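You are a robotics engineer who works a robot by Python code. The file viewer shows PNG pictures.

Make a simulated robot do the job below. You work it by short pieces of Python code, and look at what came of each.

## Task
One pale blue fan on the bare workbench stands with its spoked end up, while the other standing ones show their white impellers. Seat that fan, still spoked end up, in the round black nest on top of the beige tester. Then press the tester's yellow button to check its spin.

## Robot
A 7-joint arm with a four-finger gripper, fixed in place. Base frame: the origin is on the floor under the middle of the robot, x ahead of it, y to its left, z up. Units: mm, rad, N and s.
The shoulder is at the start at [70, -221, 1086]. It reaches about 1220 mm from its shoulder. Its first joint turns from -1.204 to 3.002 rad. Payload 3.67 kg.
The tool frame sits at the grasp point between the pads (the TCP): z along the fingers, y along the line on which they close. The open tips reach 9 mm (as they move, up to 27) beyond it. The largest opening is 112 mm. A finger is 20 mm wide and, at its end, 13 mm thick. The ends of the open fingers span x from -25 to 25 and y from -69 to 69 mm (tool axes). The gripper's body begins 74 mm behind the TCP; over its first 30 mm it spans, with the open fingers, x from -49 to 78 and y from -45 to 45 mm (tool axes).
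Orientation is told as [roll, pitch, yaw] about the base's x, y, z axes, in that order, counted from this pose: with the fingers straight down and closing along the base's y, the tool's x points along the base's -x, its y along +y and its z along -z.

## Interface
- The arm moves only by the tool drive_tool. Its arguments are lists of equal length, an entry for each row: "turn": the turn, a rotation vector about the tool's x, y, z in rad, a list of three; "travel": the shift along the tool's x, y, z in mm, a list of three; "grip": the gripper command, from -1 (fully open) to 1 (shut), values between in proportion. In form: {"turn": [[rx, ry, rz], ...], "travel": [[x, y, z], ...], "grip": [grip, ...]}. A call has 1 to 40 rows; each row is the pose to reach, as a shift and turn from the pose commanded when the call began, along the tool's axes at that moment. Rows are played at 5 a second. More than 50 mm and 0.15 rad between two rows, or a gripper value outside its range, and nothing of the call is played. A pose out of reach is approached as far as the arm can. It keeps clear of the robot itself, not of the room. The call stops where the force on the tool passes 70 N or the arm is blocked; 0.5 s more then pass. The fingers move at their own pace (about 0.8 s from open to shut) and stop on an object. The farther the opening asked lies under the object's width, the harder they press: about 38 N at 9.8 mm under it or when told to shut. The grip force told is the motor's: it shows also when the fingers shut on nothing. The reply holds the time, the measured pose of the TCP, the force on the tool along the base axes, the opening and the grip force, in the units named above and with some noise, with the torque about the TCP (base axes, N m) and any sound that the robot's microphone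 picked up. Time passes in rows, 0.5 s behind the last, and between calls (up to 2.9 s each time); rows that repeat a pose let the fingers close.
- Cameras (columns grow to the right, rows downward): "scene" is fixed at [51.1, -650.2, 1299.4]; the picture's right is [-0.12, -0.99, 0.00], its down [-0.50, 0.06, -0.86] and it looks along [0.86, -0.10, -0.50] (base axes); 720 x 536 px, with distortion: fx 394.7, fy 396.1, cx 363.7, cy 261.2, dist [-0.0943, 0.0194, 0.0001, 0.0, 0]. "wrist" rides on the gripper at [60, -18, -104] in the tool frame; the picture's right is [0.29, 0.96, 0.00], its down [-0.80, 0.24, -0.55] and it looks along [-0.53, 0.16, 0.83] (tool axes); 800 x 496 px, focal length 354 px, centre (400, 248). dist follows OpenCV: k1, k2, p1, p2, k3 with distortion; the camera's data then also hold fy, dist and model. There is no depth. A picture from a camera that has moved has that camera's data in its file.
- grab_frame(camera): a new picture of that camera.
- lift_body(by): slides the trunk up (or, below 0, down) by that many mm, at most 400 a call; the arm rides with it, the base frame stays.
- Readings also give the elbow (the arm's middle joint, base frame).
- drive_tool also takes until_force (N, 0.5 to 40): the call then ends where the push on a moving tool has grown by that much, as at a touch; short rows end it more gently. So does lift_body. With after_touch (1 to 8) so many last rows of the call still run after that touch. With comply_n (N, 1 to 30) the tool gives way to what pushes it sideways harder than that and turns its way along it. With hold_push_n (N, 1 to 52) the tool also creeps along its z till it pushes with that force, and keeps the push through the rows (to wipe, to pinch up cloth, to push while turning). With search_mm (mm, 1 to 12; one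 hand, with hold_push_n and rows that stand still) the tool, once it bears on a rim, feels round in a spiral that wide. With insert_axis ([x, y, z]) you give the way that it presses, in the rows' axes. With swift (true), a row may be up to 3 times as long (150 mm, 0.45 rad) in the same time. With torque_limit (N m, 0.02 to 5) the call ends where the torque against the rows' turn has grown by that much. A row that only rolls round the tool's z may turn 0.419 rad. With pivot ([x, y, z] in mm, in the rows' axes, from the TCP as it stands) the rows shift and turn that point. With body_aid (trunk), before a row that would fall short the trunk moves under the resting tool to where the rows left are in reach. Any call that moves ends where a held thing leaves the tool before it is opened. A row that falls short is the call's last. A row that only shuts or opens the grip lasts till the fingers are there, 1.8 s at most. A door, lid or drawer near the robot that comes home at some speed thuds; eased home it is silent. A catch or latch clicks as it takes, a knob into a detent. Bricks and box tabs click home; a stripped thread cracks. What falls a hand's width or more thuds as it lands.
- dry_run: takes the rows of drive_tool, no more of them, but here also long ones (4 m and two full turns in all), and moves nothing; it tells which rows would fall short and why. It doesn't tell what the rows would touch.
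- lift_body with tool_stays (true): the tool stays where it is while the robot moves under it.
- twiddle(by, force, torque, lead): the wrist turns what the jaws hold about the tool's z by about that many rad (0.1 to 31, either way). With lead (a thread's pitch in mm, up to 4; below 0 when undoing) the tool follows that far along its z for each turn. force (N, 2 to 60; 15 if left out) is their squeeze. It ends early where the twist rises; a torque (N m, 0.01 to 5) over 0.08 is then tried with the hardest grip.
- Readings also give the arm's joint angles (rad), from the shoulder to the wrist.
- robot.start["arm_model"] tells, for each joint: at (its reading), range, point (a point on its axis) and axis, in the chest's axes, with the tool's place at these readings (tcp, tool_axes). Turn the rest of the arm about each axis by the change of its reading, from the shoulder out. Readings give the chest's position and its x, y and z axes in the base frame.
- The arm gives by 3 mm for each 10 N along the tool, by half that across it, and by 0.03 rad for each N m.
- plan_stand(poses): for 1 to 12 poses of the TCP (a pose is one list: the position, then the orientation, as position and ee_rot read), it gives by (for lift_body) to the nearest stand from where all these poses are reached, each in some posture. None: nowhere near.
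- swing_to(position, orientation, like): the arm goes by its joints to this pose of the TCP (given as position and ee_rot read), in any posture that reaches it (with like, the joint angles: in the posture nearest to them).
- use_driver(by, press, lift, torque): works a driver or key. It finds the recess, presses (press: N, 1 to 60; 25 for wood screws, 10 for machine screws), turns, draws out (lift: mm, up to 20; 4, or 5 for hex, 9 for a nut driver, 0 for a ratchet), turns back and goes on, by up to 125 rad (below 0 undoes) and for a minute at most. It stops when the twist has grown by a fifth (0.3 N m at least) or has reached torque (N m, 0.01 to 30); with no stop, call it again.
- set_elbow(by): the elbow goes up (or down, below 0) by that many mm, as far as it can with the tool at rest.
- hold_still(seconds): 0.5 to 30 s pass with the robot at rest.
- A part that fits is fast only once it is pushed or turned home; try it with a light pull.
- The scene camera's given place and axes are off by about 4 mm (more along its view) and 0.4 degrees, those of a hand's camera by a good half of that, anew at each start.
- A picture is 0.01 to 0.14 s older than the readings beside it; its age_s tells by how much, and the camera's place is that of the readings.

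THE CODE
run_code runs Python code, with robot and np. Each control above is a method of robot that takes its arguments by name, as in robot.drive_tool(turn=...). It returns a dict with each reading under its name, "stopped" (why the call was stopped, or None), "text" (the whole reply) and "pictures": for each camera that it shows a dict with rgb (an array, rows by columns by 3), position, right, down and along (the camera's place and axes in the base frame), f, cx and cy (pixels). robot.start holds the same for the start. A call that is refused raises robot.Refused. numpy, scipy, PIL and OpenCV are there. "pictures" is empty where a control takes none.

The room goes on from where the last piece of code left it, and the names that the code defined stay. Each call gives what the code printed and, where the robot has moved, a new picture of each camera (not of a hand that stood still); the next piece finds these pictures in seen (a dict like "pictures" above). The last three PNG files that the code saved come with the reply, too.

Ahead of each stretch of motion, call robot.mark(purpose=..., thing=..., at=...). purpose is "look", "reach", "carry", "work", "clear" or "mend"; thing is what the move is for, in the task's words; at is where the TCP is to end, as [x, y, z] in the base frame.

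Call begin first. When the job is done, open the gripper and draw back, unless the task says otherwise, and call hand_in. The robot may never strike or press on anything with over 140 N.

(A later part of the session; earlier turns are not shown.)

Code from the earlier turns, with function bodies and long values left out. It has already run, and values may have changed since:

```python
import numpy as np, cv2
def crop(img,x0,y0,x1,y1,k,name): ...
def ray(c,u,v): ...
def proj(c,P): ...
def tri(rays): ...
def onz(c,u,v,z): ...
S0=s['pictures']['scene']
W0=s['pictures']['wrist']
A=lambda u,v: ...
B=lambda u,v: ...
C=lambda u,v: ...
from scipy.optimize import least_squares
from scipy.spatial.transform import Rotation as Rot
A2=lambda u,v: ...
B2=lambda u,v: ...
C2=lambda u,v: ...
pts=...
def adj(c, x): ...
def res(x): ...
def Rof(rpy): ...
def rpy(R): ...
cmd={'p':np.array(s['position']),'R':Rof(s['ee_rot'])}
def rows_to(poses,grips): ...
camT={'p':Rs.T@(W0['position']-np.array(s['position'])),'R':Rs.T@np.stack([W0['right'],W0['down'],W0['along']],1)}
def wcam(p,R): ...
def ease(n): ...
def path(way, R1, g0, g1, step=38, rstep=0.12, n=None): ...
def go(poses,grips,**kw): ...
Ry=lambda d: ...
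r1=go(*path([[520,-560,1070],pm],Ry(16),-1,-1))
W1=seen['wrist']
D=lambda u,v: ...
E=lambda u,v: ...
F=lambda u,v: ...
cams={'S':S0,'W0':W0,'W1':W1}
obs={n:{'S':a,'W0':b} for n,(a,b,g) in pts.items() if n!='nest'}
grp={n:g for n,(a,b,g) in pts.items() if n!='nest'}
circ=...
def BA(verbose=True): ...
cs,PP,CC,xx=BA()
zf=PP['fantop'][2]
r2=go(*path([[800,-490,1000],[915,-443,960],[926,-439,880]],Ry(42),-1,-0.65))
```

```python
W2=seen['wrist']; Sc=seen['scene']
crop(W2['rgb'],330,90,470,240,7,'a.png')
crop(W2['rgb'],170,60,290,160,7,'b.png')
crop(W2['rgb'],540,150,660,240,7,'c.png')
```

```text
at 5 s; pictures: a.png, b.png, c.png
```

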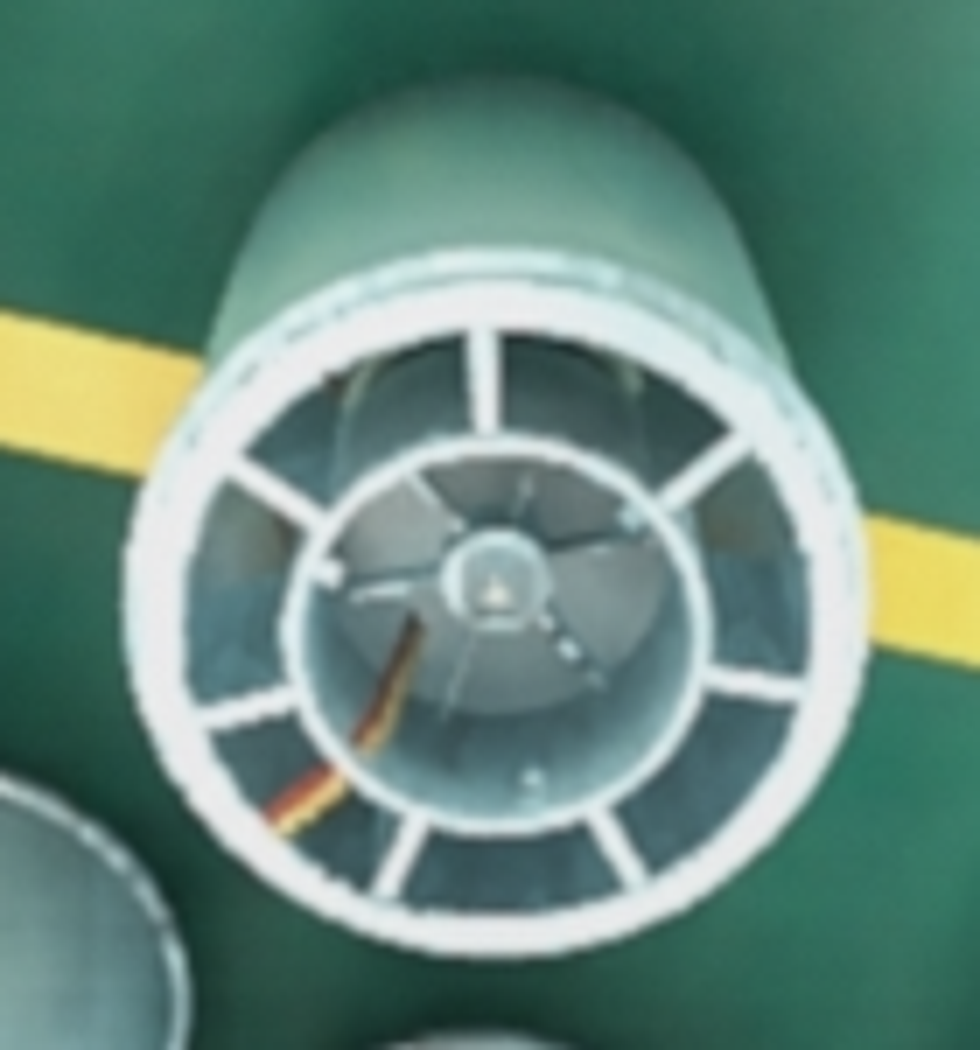

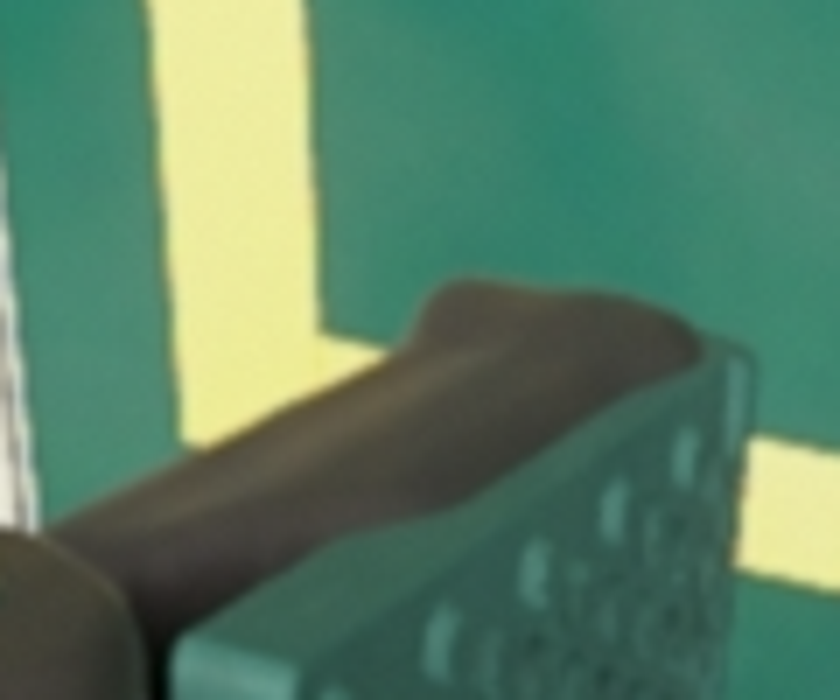

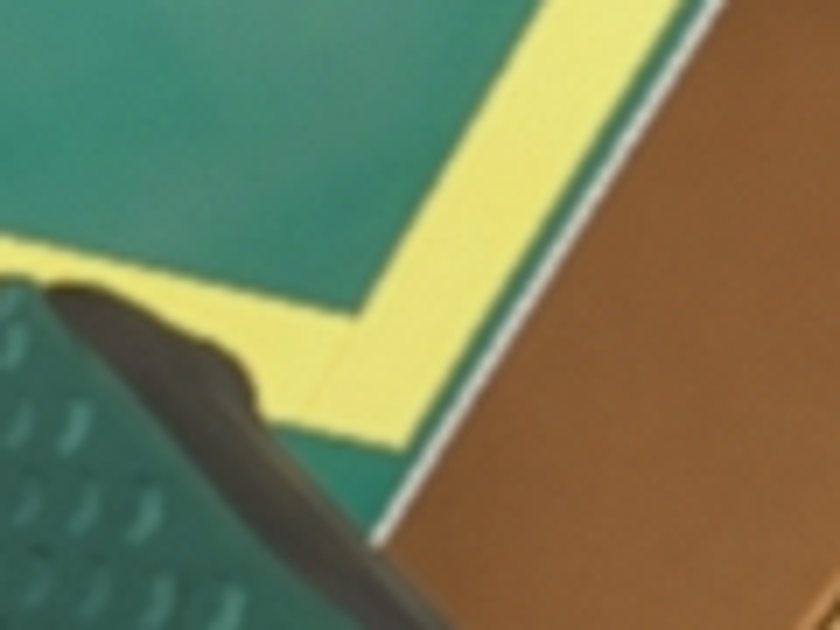

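```python
G=lambda u,v:(330+u/7-.5,90+v/7-.5)
H=lambda u,v:(170+u/7-.5,60+v/7-.5)
I=lambda u,v:(540+u/7-.5,150+v/7-.5)
cams['W2']=W2
obs['y1']['W2']=I(405,451);obs['y1i']['W2']=I(357,317);obs['y3']['W2']=H(183,443);obs['y3i']['W2']=H(322,333)
obs['fantop']['W2']=G(497,641)
circ['fanin']={'init':[927,-438,819,15],'W2':[G(*p) for p in [(290,635),(345,497),(490,443),(650,497),(703,635),(650,768),(500,826),(345,770)]]}
cs,PP,CC,xx=BA()
def fitc(P):
    P=np.array(P)[:,:2]; a=np.linalg.lstsq(np.c_[2*P,np.ones(len(P))],(P**2).sum(1),rcond=None)[0]
    r=np.sqrt(a[2]+a[0]**2+a[1]**2); return a[:2],r,np.std(np.linalg.norm(P-a[:2],axis=1))
zf=PP['fantop'][2]
print('ring',fitc([onz(cs['W2'],*p,zf) for p in circ['fanin']['W2']]))
print('flange',fitc([onz(cs['W2'],*G(*p),zf-1.5) for p in [(124,600),(145,475),(220,360),(350,275),(500,246),(650,280),(800,385),(860,500),(871,610)]]))
print('far rim',fitc([onz(cs['W2'],*G(*p),zf) for p in [(150,750),(240,868),(370,940),(500,959),(640,935),(770,852),(845,740)]]))
print('foot',fitc([onz(cs['W2'],*G(*p),xx[13]) for p in [(262,210),(320,137),(400,90),(500,72),(600,90),(680,145),(730,215)]]))
```

```text
cost 43.659704798674255 165 S [2.5 3.1 5. ] [-0.1  0.1  0.2] W [ 2.6  0.7 -3.3] [-0.  -0.  -0.2] z [834.8 754.5 759.4] [3.1 2.9 3.9]
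TFL [ 715.4 -546.7  834.8] [2.  2.  3.1]
TFR [ 577.7 -685.4  834.8] [2.2 2.2 3.1]
BFR [ 577.9 -685.9  759.3] [3.  2.3 4.6]
btn [ 626.3 -622.7  801.3] [1.9 2.1 3. ]
y1 [ 830.3 -314.3  754.6] [1.7 1.7 2.9]
y1i [ 830.4 -332.9  754.5] [1.7 1.7 2.9]
y2 [ 680.4 -464.2  754.5] [1.7 1.9 2.9]
y2i [ 699.3 -463.8  754.5] [1.7 1.9 2.9]
d1 [ 477.1 -736.6  759.4] [2.3 2.5 3.9]
d2 [ 502.  -711.9  759.4] [2.4 2.4 3.9]
d3 [ 527.  -687.1  759.4] [2.4 2.3 3.9]
d4 [ 550.5 -714.7  759.4] [2.5 2.4 3.9]
y3 [1031.6 -512.9  754.6] [2.3 2.1 2.9]
y3i [1013.4 -513.   754.5] [2.2 2.1 2.9]
grid [ 718.3 -645.   841.9] [2.4 2.3 3.4]
fantop [ 927.  -435.4  819.4] [1.9 1.9 3. ]
nest [ 719.1 -647.8  856.2   35.2] [2.1 2.1 2.9 0.2]
fanin [1173.1  -19.3 -327.8  117.3] [1070864.9 1810531.7 4993742.3  445770.1]
ring (array([ 927.1, -435.2]), np.float64(14.85951876040482), np.float64(0.19058083515811702))
flange (array([ 926.8, -435.5]), np.float64(26.921625598434197), np.float64(0.13532299262871247))
far rim (array([ 926.7, -435.9]), np.float64(26.998097035276064), np.float64(0.09140104305187358))
foot (array([ 926.2, -436.4]), np.float64(24.615014900612444), np.float64(0.09398578839167136))
at 5 s; pictures: none, as the robot has not moved
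```

```python
del circ['fanin']
robot.mark(purpose='reach',thing='pale blue fan with its spoked end up',at=[927,-435.6,809])
ps,gs=path([[927.2,-434,860],[927.2,-434,850],[927.2,-434,809.5]],Ry(42),-0.65,-0.35,step=18)
pe=ps[-1]
ps+= [pe]*4; gs+=[-0.1,0.08,0.17,0.17]
r3=go(ps,gs)
```

```text
time_s: 7.7
position: [926.1, -437.0, 808.8]
ee_rot: [0.003, -0.001, 0.735]
wrist_force: [-1.3, -0.2, 1.5]
mean force: [-0.53, 0.21, 0.41]
moment: [0.02, -0.01, -0.04]
opening: 50.6
gripper_force: 14.0
joint angles: [1.789, -0.215, -1.019, 1.124, -2.004, 1.232, 1.634]
elbow: [576.4, -141.0, 1175.5]
joints allow a turn about the tool's z of: [1.396, -4.887]
trunk travel left (down, up): [-534.0, 306.0]
chest position: [0.5, -1.2, 1083.5]
chest axes: [[1.0, 0.0, -0.0001], [0.0, 1.0, 0.0002], [0.0001, -0.0002, 1.0]]
at 8 s; pictures: scene, wrist
```

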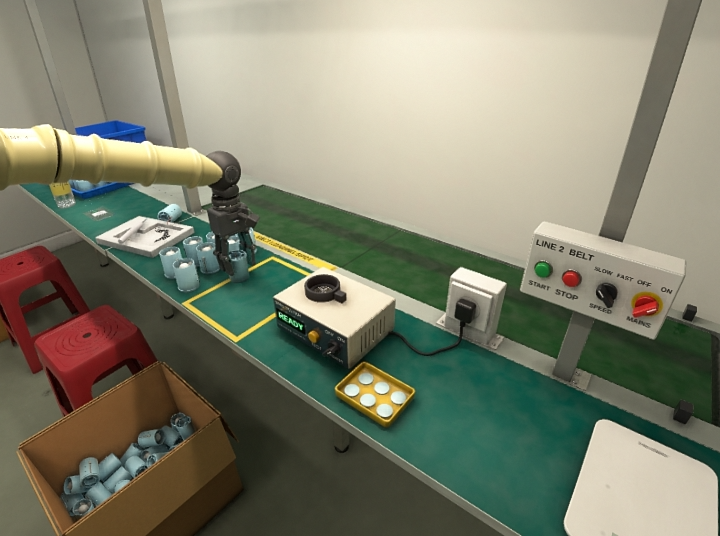

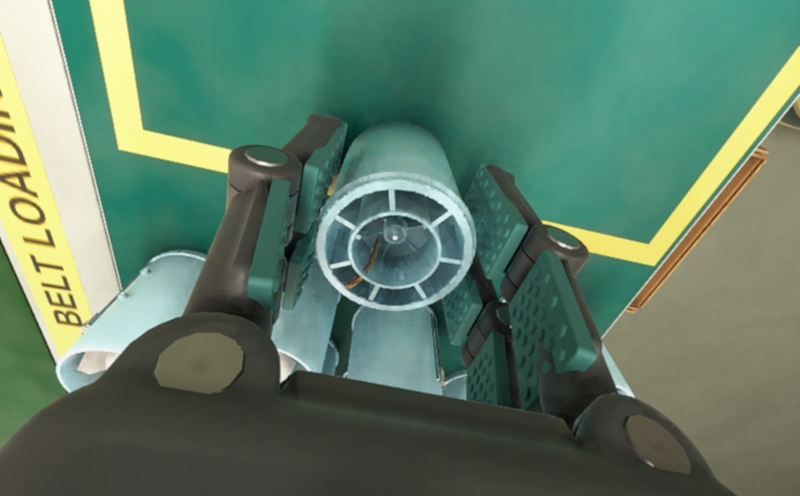

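```python
W3=seen['wrist']
crop(W3['rgb'],300,110,500,330,5,'a.png')
crop(W3['rgb'],100,100,180,180,7,'b.png')
crop(W3['rgb'],610,210,690,290,7,'c.png')
for W,r in ((W1,r1),(W2,r2),(W3,r3)):
    R=np.stack([W['right'],W['down'],W['along']],1)@camT['R'].T
    print(W['position']-R@camT['p'],r['position'],np.degrees(rpy(R)).round(2).tolist())
```

```text
[ 629.3 -546.9 1034.9] [630.4, -546.6, 1034.3] [-0.23, 0.14, 15.95]
[ 924.2 -441.9  879.7] [925.1, -441.1, 879.3] [0.18, 0.25, 42.01]
[ 923.9 -436.9  808.6] [926.1, -437.0, 808.8] [0.12, -0.11, 42.17]
at 8 s; pictures: a.png, b.png, c.png
```

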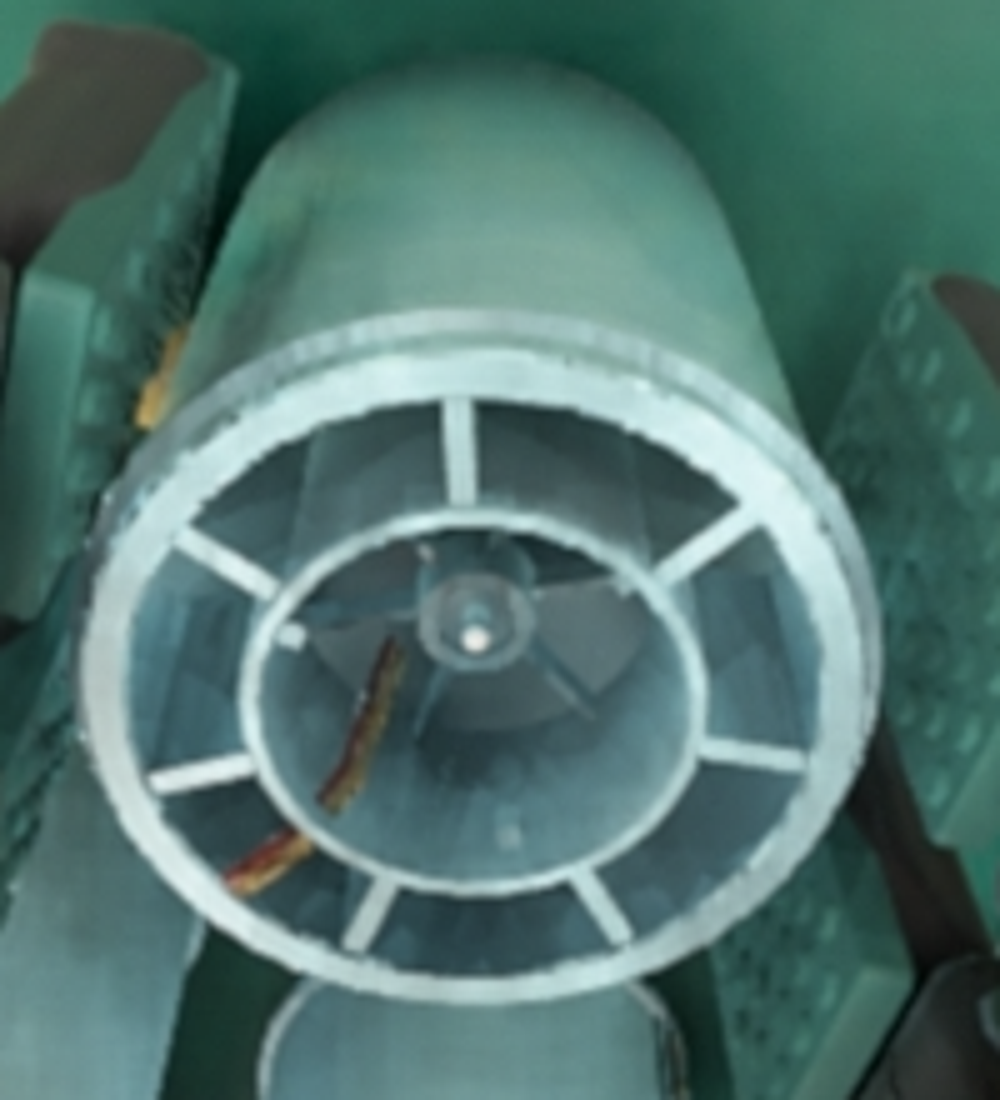

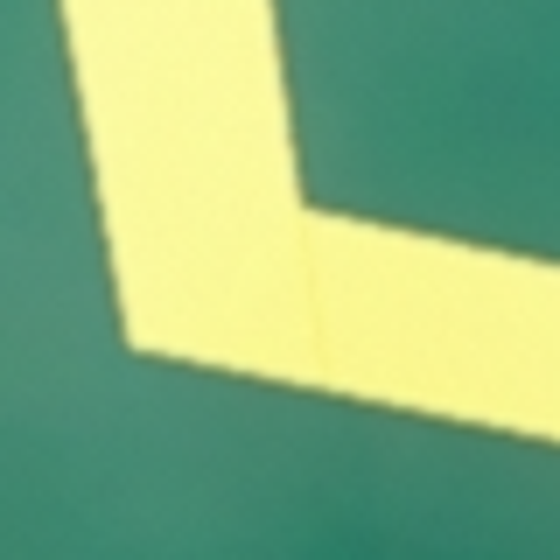

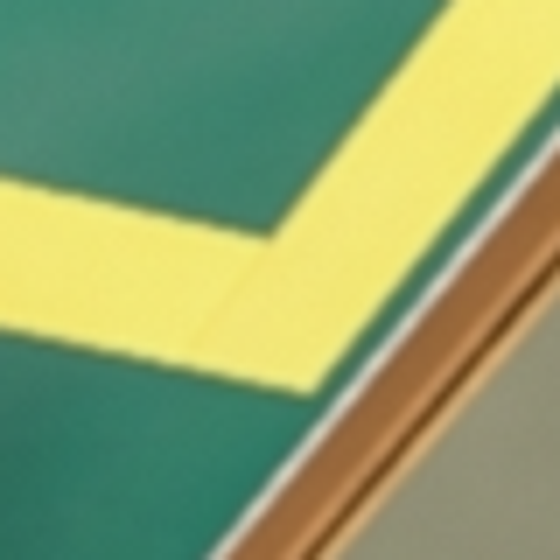

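```python
J=lambda u,v:(300+u/5-.5,110+v/5-.5)
K=lambda u,v:(100+u/7-.5,100+v/7-.5)
L_=lambda u,v:(610+u/7-.5,210+v/7-.5)
cams['W3']=W3
obs['y1']['W3']=L_(314,396);obs['y1i']['W3']=L_(271,238);obs['y3']['W3']=K(127,350);obs['y3i']['W3']=K(305,206)
cs,PP,CC,xx=BA()
zf=PP['fantop'][2]
ringpx=[J(*p) for p in [(247,700),(300,582),(470,515),(640,577),(700,715),(640,835),(480,889),(310,830)]]
footpx=[J(*p) for p in [(262,160),(330,100),(410,65),(490,55),(580,72),(650,115),(700,175)]]
print('ring',fitc([onz(cs['W3'],*p,zf) for p in ringpx]))
print('foot',fitc([onz(cs['W3'],*p,xx[13]) for p in footpx]))
zn=CC['nest'][2]
print('bore W1',fitc([onz(cs['W1'],*D(*p),zn) for p in [(270,492),(340,503),(420,552),(480,625),(508,720),(500,800),(460,855),(400,878),(330,874)]]))
print('bore S',fitc([onz(cs['S'],*B(*p),zn) for p in [(328,243),(358,200),(440,182),(510,195),(545,233),(520,272),(440,293),(362,282)]]))
print('rim S',fitc([onz(cs['S'],*p,zn) for p in circ['nest']['S']]))
print('rim W0',fitc([onz(cs['W0'],*p,zn) for p in circ['nest']['W0']]))
print('rim W1',fitc([onz(cs['W1'],*p,zn) for p in circ['nest']['W1']]))
for x in (760,750,740,730,719):
  for h in (935,):
    p=np.array([x,-648+(x-719),h]); print(p,proj(wcam(p,Ry(42)),[[719,-648,856],[719-25,-648-25,856],[719+25,-648+25,856]]).tolist())
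```

```text
cost 47.716686585323714 171 S [3.3 3.  3.6] [-0.2  0.1  0.2] W [ 2.   0.2 -3.8] [ 0.  -0.  -0.2] z [834.1 753.7 758.5] [3.1 2.8 3.9]
TFL [ 715.  -547.3  834.1] [2.  1.9 3.1]
TFR [ 577.2 -686.4  834.1] [2.2 2.  3.1]
BFR [ 577.4 -686.9  758.4] [3.  2.2 4.6]
btn [ 625.7 -623.6  800.8] [1.9 1.9 3. ]
y1 [ 829.6 -314.6  753.7] [1.5 1.6 2.8]
y1i [ 829.8 -332.9  753.7] [1.6 1.6 2.8]
y2 [ 679.7 -464.7  753.7] [1.6 1.8 2.8]
y2i [ 698.7 -464.3  753.7] [1.7 1.8 2.8]
d1 [ 476.4 -737.7  758.5] [2.3 2.3 3.9]
d2 [ 501.4 -712.9  758.5] [2.3 2.2 3.9]
d3 [ 526.4 -688.   758.5] [2.4 2.1 3.9]
d4 [ 550.  -715.7  758.5] [2.5 2.2 3.9]
y3 [1031.  -513.6  753.7] [2.1 2.  2.8]
y3i [1012.9 -513.7  753.6] [2.  2.  2.8]
grid [ 717.9 -645.8  841.2] [2.3 2.2 3.4]
fantop [ 926.7 -435.9  818.6] [1.8 1.8 2.9]
nest [ 718.8 -648.6  855.6   35.2] [2.  2.  2.9 0.2]
ring (array([ 927.2, -436. ]), np.float64(14.976906140434014), np.float64(0.08058136257684433))
foot (array([ 927. , -437.3]), np.float64(25.067071082418455), np.float64(0.1471867437124979))
bore W1 (array([ 719.3, -648.7]), np.float64(31.060337876730454), np.float64(0.42354275886842435))
bore S (array([ 720. , -647.7]), np.float64(30.235424408869644), np.float64(1.0178935942829321))
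rim S (array([ 719.7, -647.5]), np.float64(35.74953742723883), np.float64(0.5147114519374666))
rim W0 (array([ 717.9, -648.1]), np.float64(35.800310004352404), np.float64(1.1579933086570269))
rim W1 (array([ 718.9, -648.9]), np.float64(35.2756525535022), np.float64(0.2417037685606606))
[ 760 -607  935] [[435.34731871097586, 27.251145313708662], [462.1858129019906, -78.47032766570385], [414.3897717481884, 109.80654947207145]]
[ 750 -617  935] [[426.37444974460885, 62.59682891369113], [450.5946947176149, -32.81090731190051], [407.2386092356458, 137.97621610688108]]
[ 740 -627  935] [[418.20566711515187, 94.77507728665546], [440.17332292857634, 8.240679567817523], [400.66373108757784, 163.87579890488365]]
[ 730 -637  935] [[410.7375210790914, 124.19339687412332], [430.75313138861986, 45.34844419366689], [394.59817466116436, 187.76907530393225]]
[ 719 -648  935] [[403.22905954481, 153.77052618561976], [421.38373348560447, 82.25612389384273], [388.44658214489596, 212.00126274933507]]
at 8 s; pictures: none, as the robot has not moved
```

```python
robot.mark(purpose='carry',thing='pale blue fan, to the round black nest',at=[719,-648.6,895])
ps,gs=path([[927.2,-434,920],[890,-472,975],[790,-575,975],[742,-624,945]],Ry(42),0.17,0.17,step=34)
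print(np.array([p for p,R in ps]))
r4=go(ps,gs)
```

```text
[[ 926.9 -434.3  825. ]
 [ 925.5 -435.7  845. ]
 [ 921.9 -439.5  868.6]
 [ 914.5 -447.   893.7]
 [ 902.3 -459.5  917.4]
 [ 885.3 -477.   936.7]
 [ 865.1 -497.7  950.2]
 [ 843.5 -519.9  958.3]
 [ 821.9 -542.1  961.9]
 [ 801.3 -563.3  962.2]
 [ 782.3 -582.7  959.9]
 [ 765.7 -599.7  955.7]
 [ 752.1 -613.7  950.4]
 [ 742.  -624.   945. ]]
time_s: 11.1
position: [740.5, -626.7, 945.1]
ee_rot: [0.003, -0.001, 0.735]
wrist_force: [-0.4, 0.1, -0.2]
moment: [0.01, -0.02, 0.0]
opening: 50.6
gripper_force: 13.6
joint angles: [2.026, -0.089, -1.119, 1.478, -2.089, 1.253, 1.208]
elbow: [544.9, -207.9, 1300.4]
joints allow a turn about the tool's z of: [1.92, -4.538]
trunk travel left (down, up): [-534.0, 306.0]
chest position: [0.8, -0.6, 1084.6]
chest axes: [[1.0, 0.0, -0.0003], [0.0, 1.0, 0.0004], [0.0003, -0.0004, 1.0]]
at 11 s; pictures: scene, wrist
```

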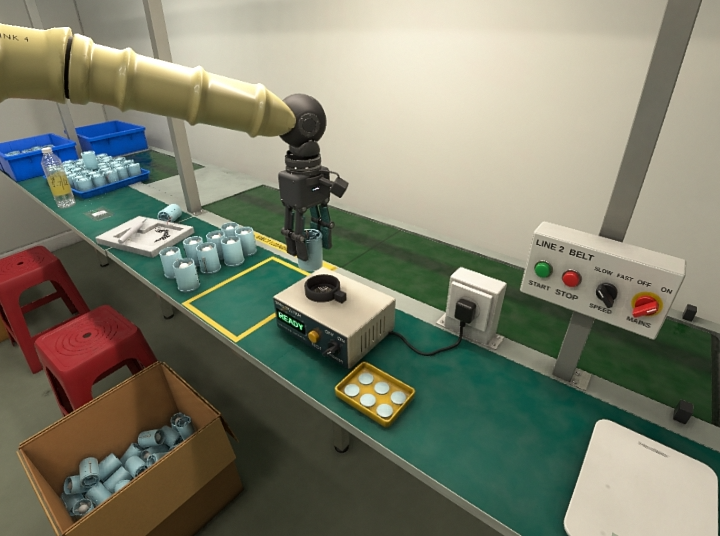

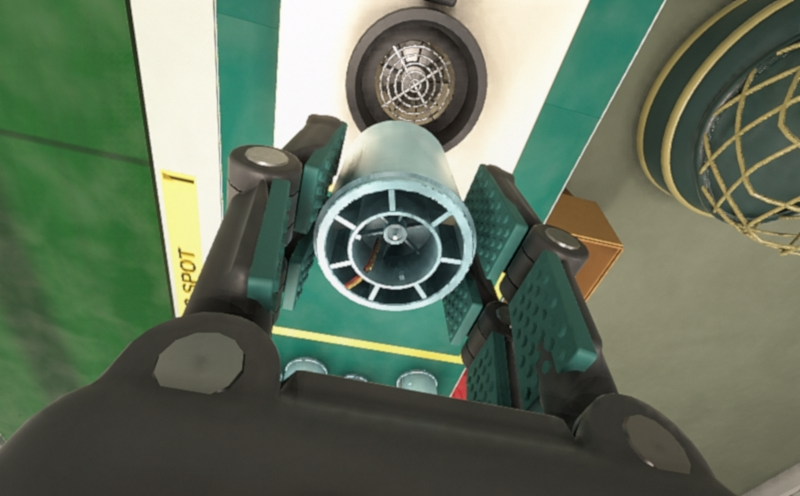

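```python
W4=seen['wrist']
crop(W4['rgb'],330,0,500,170,6,'a.png')
crop(W4['rgb'],300,110,500,330,5,'b.png')
crop(seen['scene']['rgb'],260,190,380,320,8,'c.png')
```

```text
at 11 s; pictures: a.png, b.png, c.png
```

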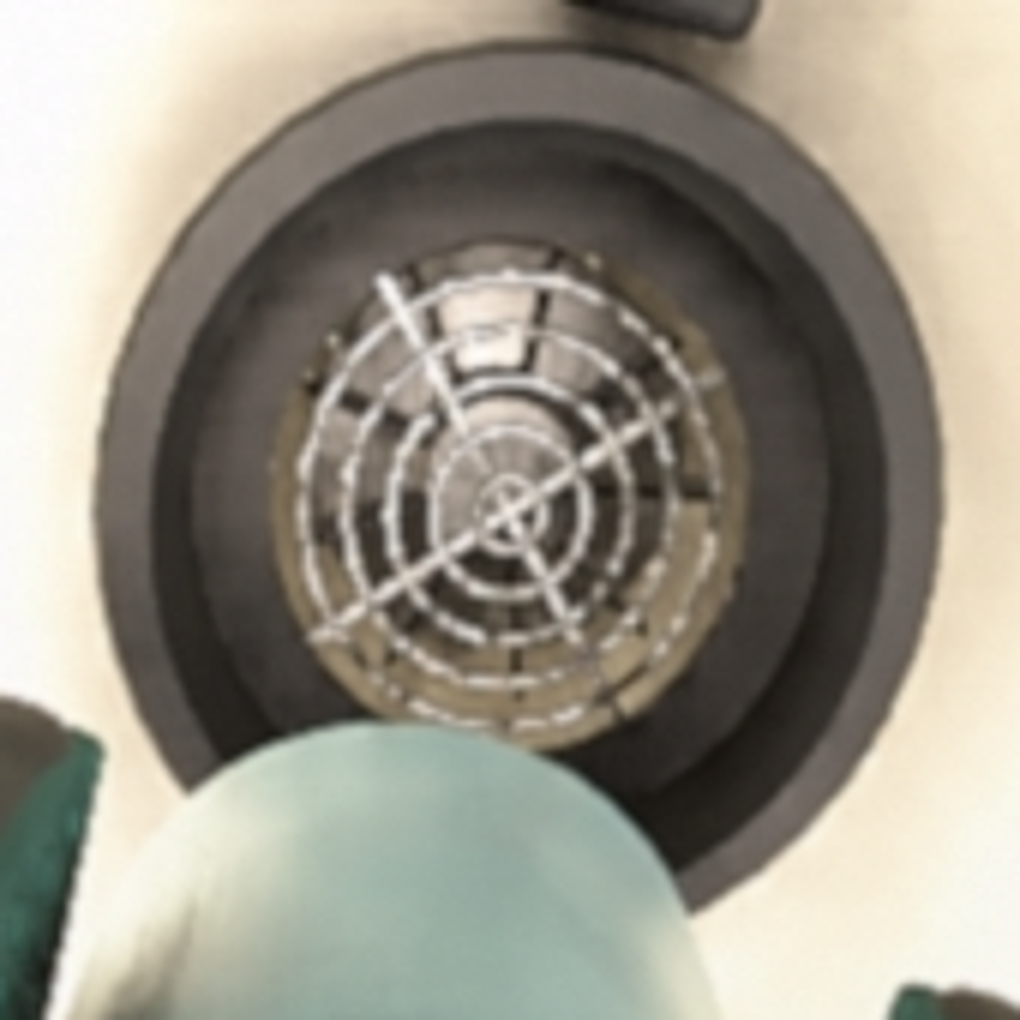

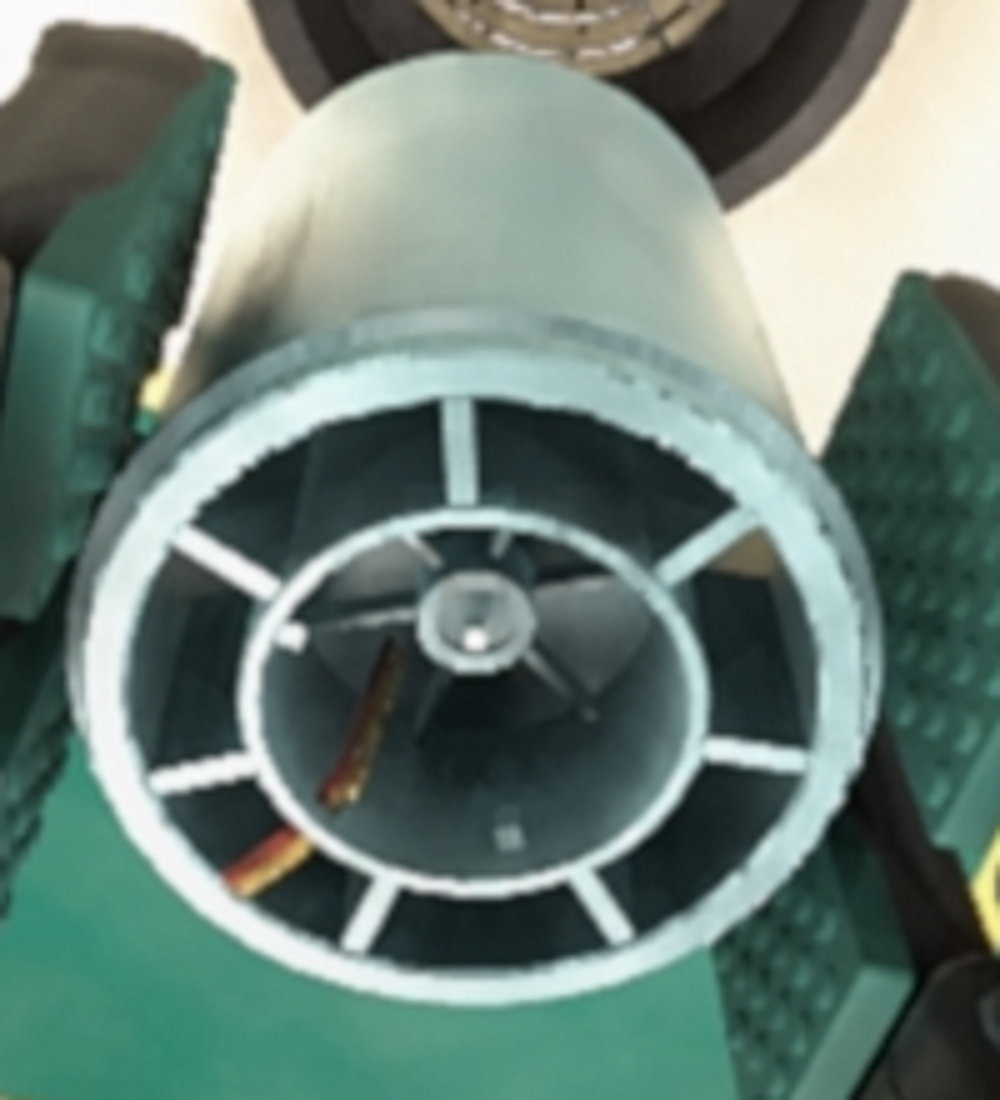

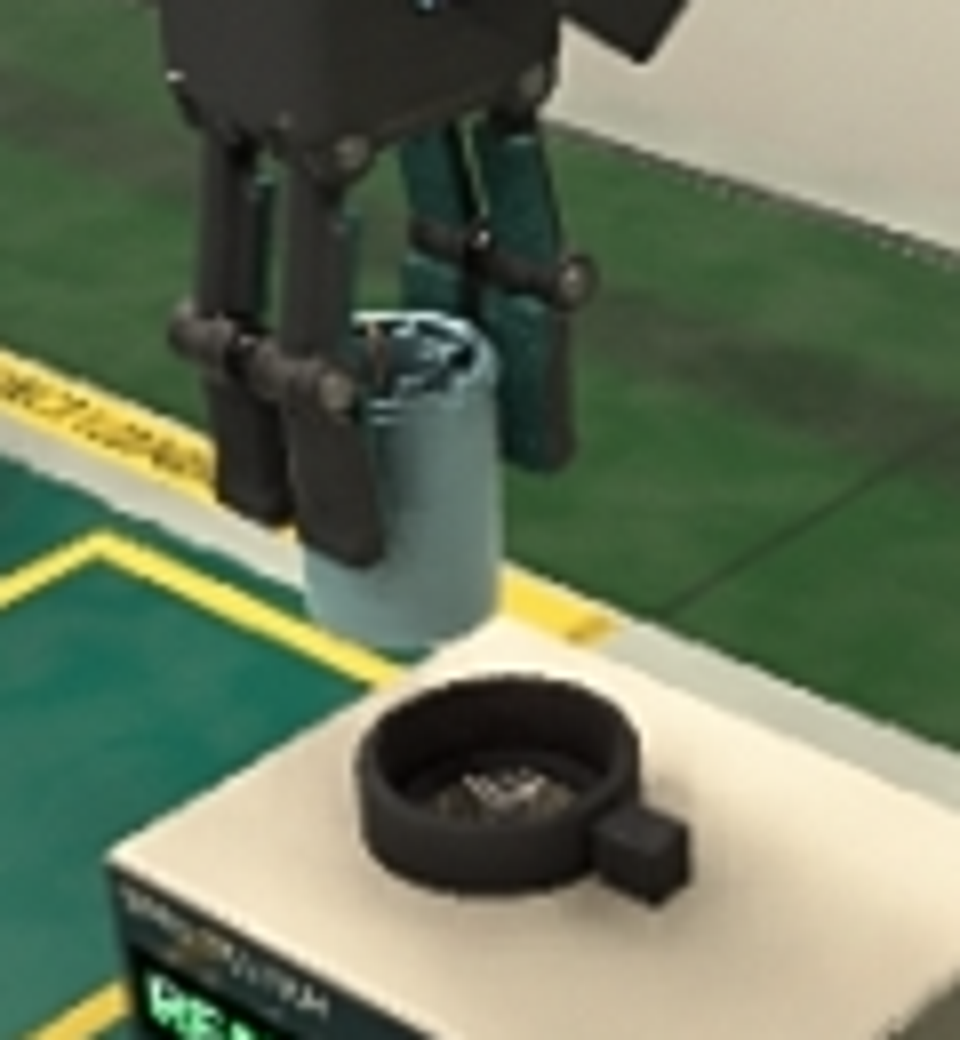

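```python
M=lambda u,v:(330+u/6-.5,0+v/6-.5)
cams['W4']=W4
obs['grid']['W4']=M(510,513)
circ['nest']['W4']=[M(*p) for p in [(95,500),(125,335),(225,178),(380,68),(540,40),(700,78),(840,195),(925,350),(944,480),(920,645),(840,795),(720,895),(150,745),(108,630)]]
cs,PP,CC,xx=BA()
c4=cs['W4']; zn=CC['nest'][2]
bore=[M(*p) for p in [(152,520),(175,375),(260,240),(390,145),(520,118),(680,155),(810,270),(875,410),(886,530),(850,680),(770,800),(190,720)]]
print('bore',fitc([onz(c4,*p,zn) for p in bore]))
fl=[M(*p) for p in [(192,510),(215,630),(270,715),(828,480),(810,610),(750,715),(660,790),(800,320),(700,200)]]
for z in (836,839,842): print('floor',z,fitc([onz(c4,*p,z) for p in fl]))
R4=np.stack([W4['right'],W4['down'],W4['along']],1)@camT['R'].T; p4=W4['position']-R4@camT['p']; print('tcp',p4,r4['position'])
footpx=[J(*p) for p in [(255,165),(310,110),(390,66),(480,51),(570,66),(650,112),(705,180)]]
zfoot=p4[2]-55
cf,rf,e=fitc([onz(c4,*p,zfoot) for p in footpx]); print('foot',cf,rf,e)
print('top',fitc([onz(c4,*p,zfoot+65) for p in ringpx]))
print('shift',CC['nest'][:2]-cf)
```

```text
cost 60.31614855312723 193 S [4.  2.  2.9] [-0.1  0.2  0.1] W [ 0.9 -0.7 -4.7] [-0.1 -0.1 -0.2] z [835.5 753.9 760. ] [3.  2.8 3.8]
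TFL [ 714.4 -549.2  835.5] [1.6 1.4 3. ]
TFR [ 576.8 -688.1  835.6] [1.9 1.6 3. ]
BFR [ 577.1 -688.7  759.9] [2.8 1.8 4.5]
btn [ 625.6 -625.3  801.8] [1.6 1.5 2.9]
y1 [ 830.4 -316.3  753.9] [1.2 1.4 2.8]
y1i [ 830.5 -334.6  753.9] [1.3 1.4 2.8]
y2 [ 680.  -466.5  753.9] [1.4 1.4 2.8]
y2i [ 699.  -466.2  753.9] [1.4 1.4 2.8]
d1 [ 476.2 -739.4  760. ] [2.1 1.9 3.8]
d2 [ 501.1 -714.7  760. ] [2.1 1.8 3.8]
d3 [ 526.2 -689.9  760. ] [2.1 1.7 3.8]
d4 [ 549.7 -717.5  760. ] [2.2 1.8 3.8]
y3 [1032.  -515.4  753.9] [1.7 1.6 2.9]
y3i [1013.8 -515.4  753.8] [1.7 1.6 2.9]
grid [ 718.1 -649.9  841.9] [1.4 1.6 2.8]
fantop [ 927.3 -437.6  818.9] [1.4 1.5 3. ]
nest [ 717.9 -650.1  857.8   35.3] [1.4 1.5 2.7 0.2]
bore (array([ 718.2, -649.7]), np.float64(30.849357712145174), np.float64(0.15278342046454071))
floor 836 (array([ 718.1, -649.2]), np.float64(29.51758404295027), np.float64(0.2078304067264598))
floor 839 (array([ 717.9, -649.7]), np.float64(29.10364496661975), np.float64(0.20491590239345367))
floor 842 (array([ 717.8, -650.2]), np.float64(28.689705890291485), np.float64(0.2020013980604418))
tcp [ 739.8 -626.4  943.7] [740.5, -626.7, 945.1]
foot [ 742.8 -628.4] 25.03049014351487 0.1132215963373378
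top (array([ 743.1, -626.9]), np.float64(14.909701255823178), np.float64(0.07969370431990001))
shift [-24.9 -21.7]
at 11 s; pictures: none, as the robot has not moved
```

```python
tx,ty=717.3,-646.0
robot.mark(purpose='carry',thing='pale blue fan, into the round black nest',at=[717,-648.5,895])
r5=go(*path([[tx+3,ty+3,940],[tx,ty,938],[tx,ty,919]],Ry(42),0.17,0.17,step=14))
ps=[(np.array([tx,ty,z]),Ry(42)) for z in np.r_[914,909,905,902,np.arange(899.5,887,-2.)]]
r6=go(ps,[0.17]*len(ps),until_force=4)
```

```text
time_s: 13.2
position: [717.5, -647.0, 918.6]
ee_rot: [0.003, -0.001, 0.735]
wrist_force: [-0.7, -0.3, -0.8]
moment: [0.0, -0.02, -0.03]
opening: 50.6
gripper_force: 13.9
joint angles: [2.012, -0.059, -1.114, 1.517, -2.07, 1.213, 1.147]
elbow: [547.7, -224.3, 1294.1]
joints allow a turn about the tool's z of: [1.92, -4.538]
trunk travel left (down, up): [-534.0, 306.0]
chest position: [0.8, -0.7, 1084.6]
chest axes: [[1.0, 0.0, -0.0003], [0.0, 1.0, 0.0005], [0.0003, -0.0005, 1.0]]
time_s: 15.8
position: [718.0, -647.1, 892.9]
ee_rot: [0.003, -0.001, 0.735]
wrist_force: [-0.6, 0.8, 2.1]
moment: [0.01, 0.0, -0.03]
opening: 50.6
gripper_force: 13.9
joint angles: [1.988, -0.052, -1.098, 1.518, -2.047, 1.187, 1.136]
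elbow: [554.6, -228.0, 1281.2]
joints allow a turn about the tool's z of: [1.92, -4.538]
trunk travel left (down, up): [-534.0, 306.0]
chest position: [0.7, -0.6, 1084.6]
chest axes: [[1.0, 0.0, -0.0002], [0.0, 1.0, 0.0004], [0.0002, -0.0004, 1.0]]
stopped in row 10: the force on the tool changed by as much as was asked; the commanded pose now lies on the row's line, as far along as the tool got
at 16 s; pictures: scene, wrist
```

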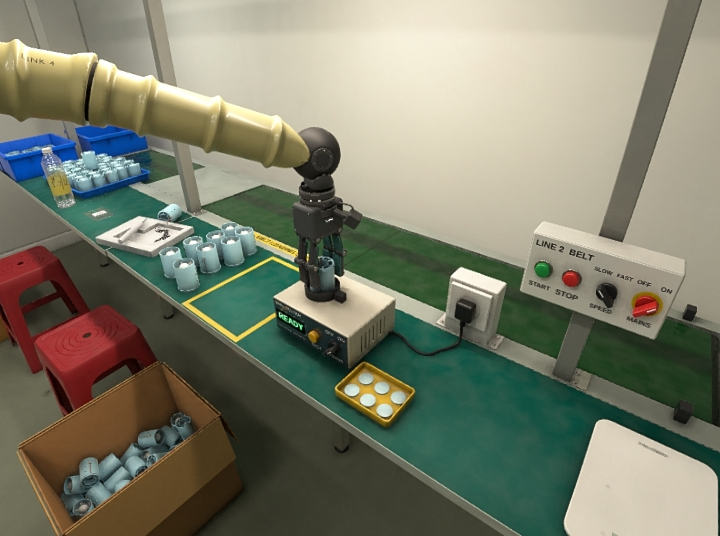

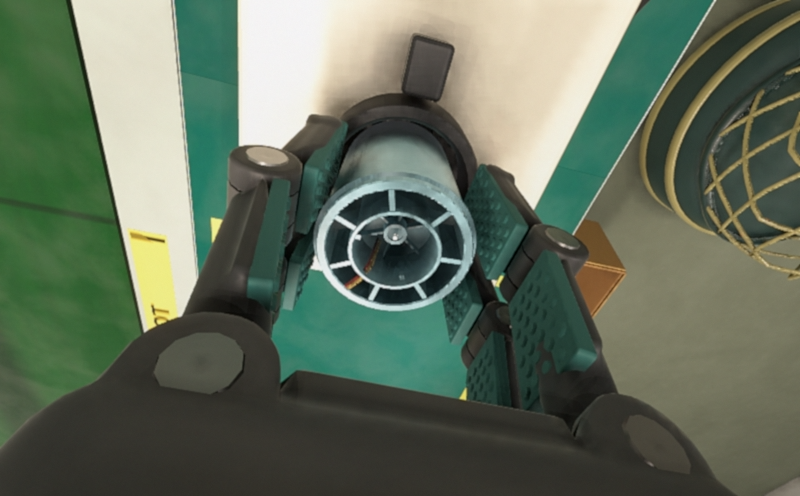

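```python
W5=seen['wrist']
crop(W5['rgb'],300,20,510,330,4,'a.png')
crop(seen['scene']['rgb'],265,230,375,370,7,'b.png')
cmd['p']=np.array([tx,ty,893.3]);cmd['R']=Ry(42)
al=PP['TFL']-PP['TFR'];al[2]=0;al/=np.linalg.norm(al); nrm=np.array([-al[1],al[0],0]); ez=np.array([0,0,1.])
def pan(P): d=P-PP['TFR']; return np.array([d@al,d@nrm,P[2]])
print('dir',np.degrees(np.arctan2(al[1],al[0])),'btn',pan(PP['btn']))
def onplane(c,uv,off):
    o,d=ray(c,*uv); return o+d*((PP['TFR']+off*nrm-o)@nrm)/(d@nrm)
print('knob tip',pan(tri([ray(cs['S'],*B(445,735)),ray(cs['W0'],*C(497,178))])[0]))
print('knob base',pan(onplane(cs['W0'],C(420,185),3)),pan(onplane(cs['S'],B(520,680),3)))
print('btn sides',[pan(onz(cs['W1'],*D(*p),802)) for p in [(755,128),(800,283),(665,152),(712,300)]])
print('btn rim S',[pan(onplane(cs['S'],B(*p),10)) for p in [(336,595),(360,567),(395,620),(375,648)]])
print('bench edge',pan(PP['y2']),pan(PP['y1']))
def Rpress(th,yaw=45.3):
    return Ry(yaw)@Rot.from_rotvec([np.radians(th),0,0]).as_matrix()
print(Rpress(60)[:,2]*100)
ctip=np.array([15,-10,26.])
for th in (45,55,65):
    Rp=Rpress(th); pp=PP['btn']-Rp@ctip
    ps=[([tx,ty,945],Ry(42)),(pp+70*nrm+90*ez,Rpress(th*.6)),(pp+25*nrm,Rp),(pp-6*nrm,Rp)]
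    print(th,pp,robot.dry_run(**rows_to(ps,[0]*len(ps)))['text'])
```

```text
dir 45.24794059486247 btn [ 79.    9.6 801.8]
knob tip [ 44.4  17.9 782. ]
knob base [ 29.6   3.  797.8] [ 30.3   3.  798.7]
btn sides [array([ 67.5,  10. , 802. ]), array([ 90.2,   9.9, 802. ]), array([ 67.4,  -5.5, 802. ]), array([ 89.4,  -5.6, 802. ])]
btn rim S [array([ 90.6,  10. , 800.1]), array([ 80. ,  10. , 815.5]), array([ 68.2,  10. , 803.4]), array([ 77. ,  10. , 788.7])]
bench edge [230.1  82.7 753.9] [442.6  81.7 753.9]
[ 61.6 -60.9 -50. ]
45 [ 618.  -596.7  813.2] every row is in reach
55 [ 616.9 -595.6  808.6] every row is in reach
65 [ 616.4 -595.1  803.8] every row is in reach
at 16 s; pictures: scene, wrist, a.png, b.png
```

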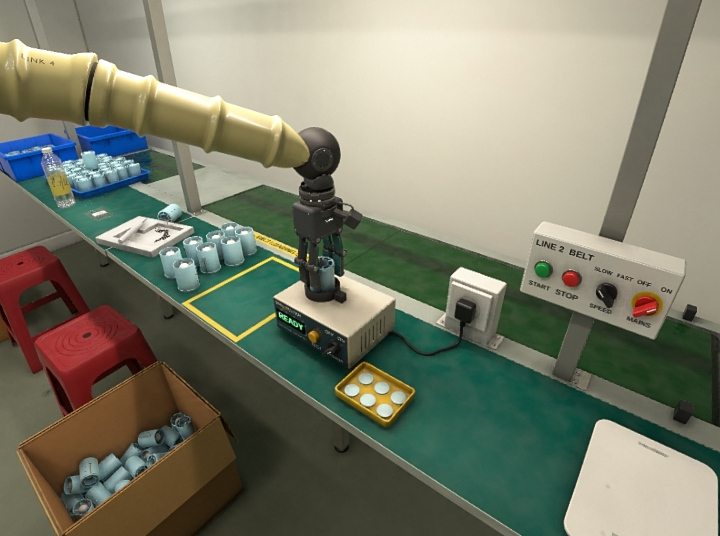

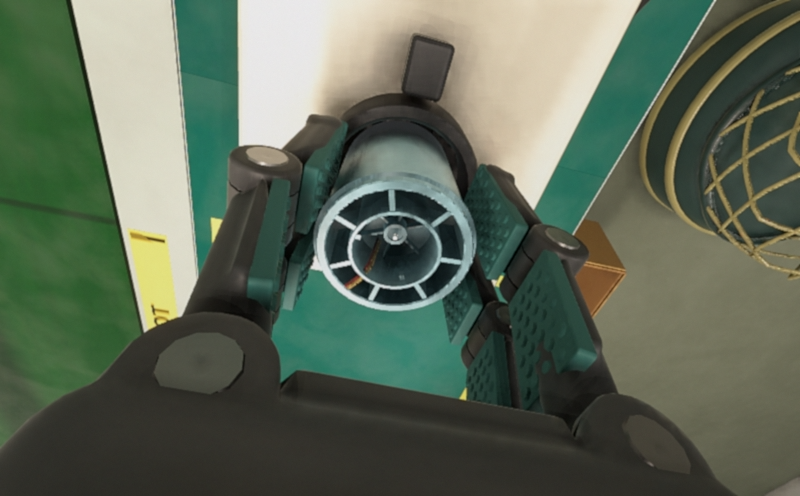

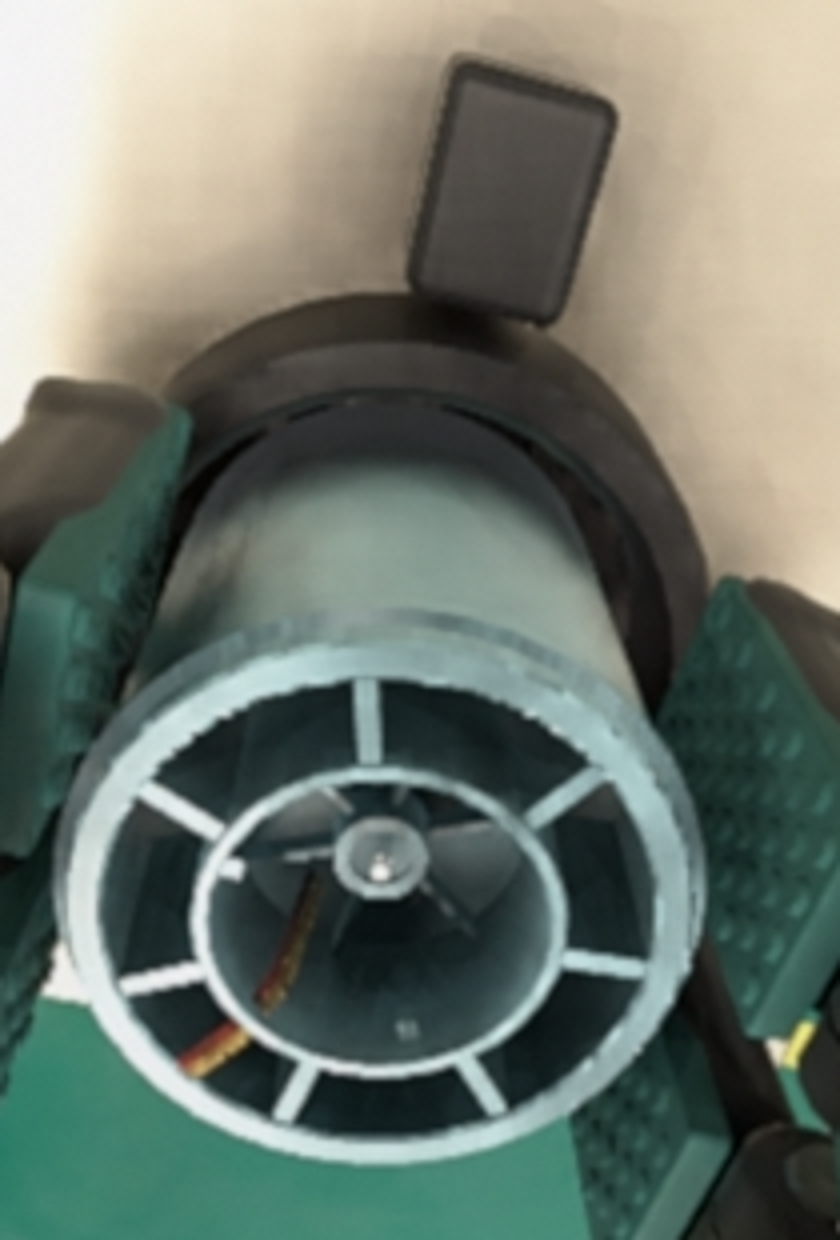

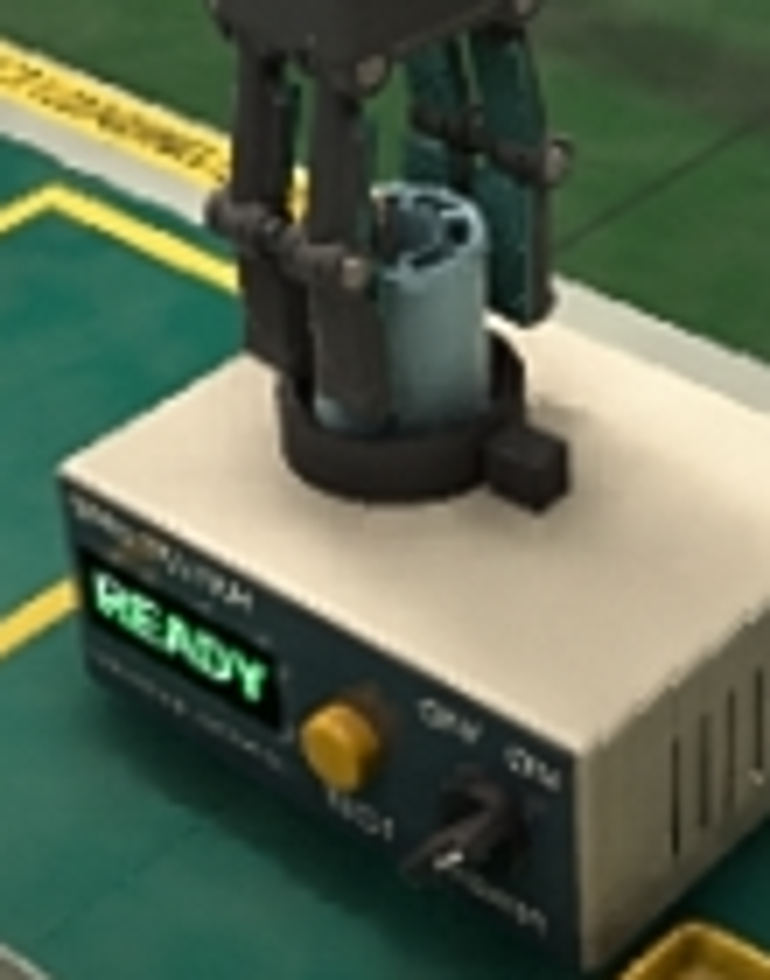

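```python
robot.mark(purpose='clear',thing='pale blue fan in the nest',at=[717.5,-647,945])
p0=cmd['p'].copy()
ps=[(p0,Ry(42))]*2+[(p0+ez*h,Ry(42)) for h in (3,12,26,41,52)]
gs=[-0.1,-0.35,-0.38,-0.38,-0.38,-0.38,-0.38]
r7=go(ps,gs)
W=lambda a,o_,z: PP['TFR']*[1,1,0]+a*al+o_*nrm+z*ez
Rp=Rpress(55); pp=PP['btn']-Rp@ctip
off=np.array([0.,1.5,0.5])   # commanded minus measured
pre=pp+22*nrm+off
ps,gs=path([W(122,-35,975),W(103,75,950),W(94,92,835),pre],Rp,-0.38,1,step=30,rstep=0.09)
n=len(ps); gs=list(np.interp(np.arange(n),[0,2,n-4],[-0.38,-0.2,1]))
for (p,R),g in zip(ps,gs):
    w=56*(1-g)/2
    Q=np.array([[x,sy*(w+t),z] for x in (-25,0,25) for sy in (-1,1) for t,z in ((0,27),(13,27),(22,-25))])@R.T+p
    q=np.array([pan(a) for a in Q])
    dfan=np.min(np.hypot(np.maximum(np.linalg.norm(Q[:,:2]-[718,-649.5],axis=1)-27,0),np.maximum(Q[:,2]-904,0)))
    dbox=np.min(np.hypot(np.maximum(q[:,1],0),np.maximum(q[:,2]-836,0)))
    print(pan(p),round(g,2),round(dfan),round(dbox),round(Q[:,2].min()))
print(robot.dry_run(**rows_to(ps,gs))['text'])
```

```text
time_s: 18.1
position: [717.9, -648.3, 946.5]
ee_rot: [0.0, 0.004, 0.734]
wrist_force: [0.2, -0.2, -0.4]
moment: [-0.02, 0.03, -0.02]
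opening: 76.5
gripper_force: 0.1
joint angles: [2.032, -0.068, -1.141, 1.508, -2.084, 1.248, 1.155]
elbow: [543.8, -221.0, 1304.7]
joints allow a turn about the tool's z of: [1.92, -4.538]
trunk travel left (down, up): [-534.0, 306.0]
chest position: [0.8, -0.6, 1084.6]
chest axes: [[1.0, 0.0, -0.0003], [0.0, 1.0, 0.0004], [0.0003, -0.0004, 1.0]]
[127.1 -61.2 950.8] -0.38 21 86 922
[124.7 -48.1 954.6] -0.29 27 87 923
[121.6 -31.7 955.3] -0.2 30 86 921
[118.1 -13.5 952.4] -0.05 29 83 916
[114.4   5.3 945.4] 0.1 29 79 908
[110.7  23.5 934.6] 0.25 33 73 896
[107.   39.9 920.3] 0.4 47 67 882
[103.7  53.6 903.3] 0.55 63 59 867
[100.8  63.8 884.6] 0.7 76 50 850
[ 98.4  70.2 865.3] 0.85 85 44 834
[ 96.6  72.6 846.8] 1.0 90 44 819
[ 95.5  71.2 830.3] 1.0 88 42 803
[ 95.   66.4 817.3] 1.0 83 37 791
[ 95.   59.7 809.1] 1.0 76 30 783
every row is in reach
at 18 s; pictures: scene, wrist
```

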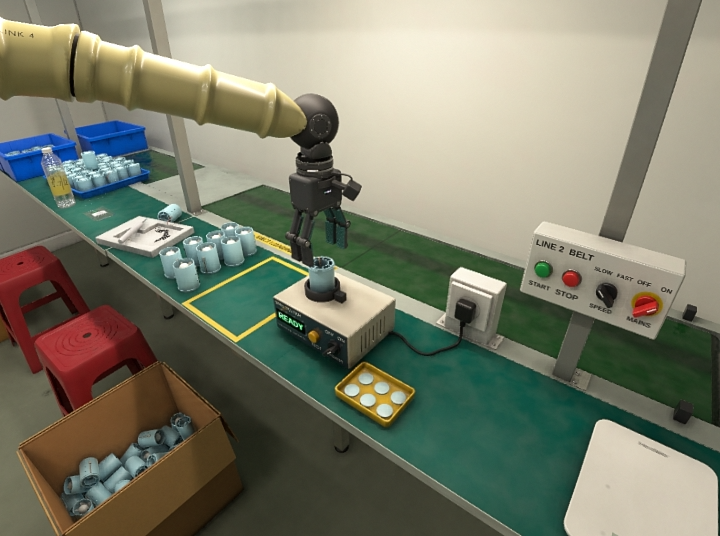

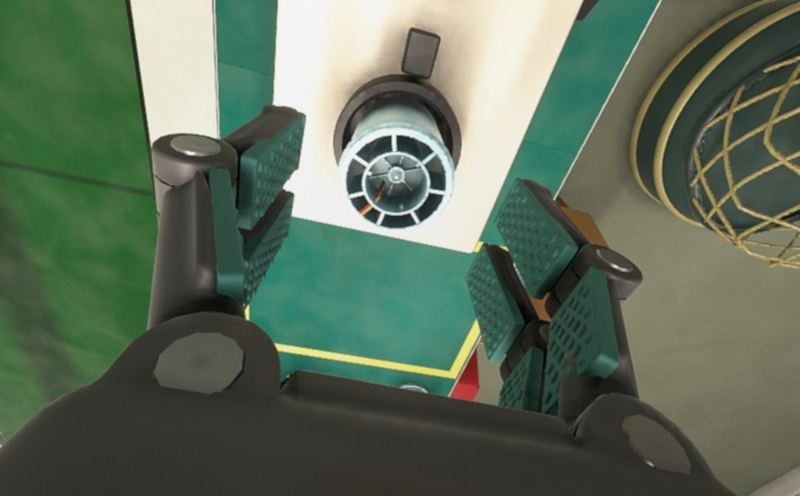

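```python
W6=seen['wrist']; S6=seen['scene']
robot.mark(purpose='reach',thing="tester's yellow button",at=(pp+22*nrm).round(1).tolist())
r8=go(ps,gs)
```

```text
time_s: 21.9
position: [600.5, -580.2, 808.9]
ee_rot: [-0.955, 0.004, 0.788]
wrist_force: [-0.8, 0.1, 0.2]
moment: [-0.02, 0.06, 0.02]
opening: 0.0
gripper_force: 27.6
joint angles: [1.974, -0.276, -0.803, 2.276, -0.134, 0.846, -0.499]
elbow: [546.3, -107.0, 1260.1]
joints allow a turn about the tool's z of: [5.934, -2.793]
trunk travel left (down, up): [-534.0, 306.0]
chest position: [-0.0, -1.2, 1086.0]
chest axes: [[1.0, 0.0, -0.0003], [0.0, 1.0, 0.0004], [0.0003, -0.0004, 1.0]]
at 22 s; pictures: scene, wrist
```

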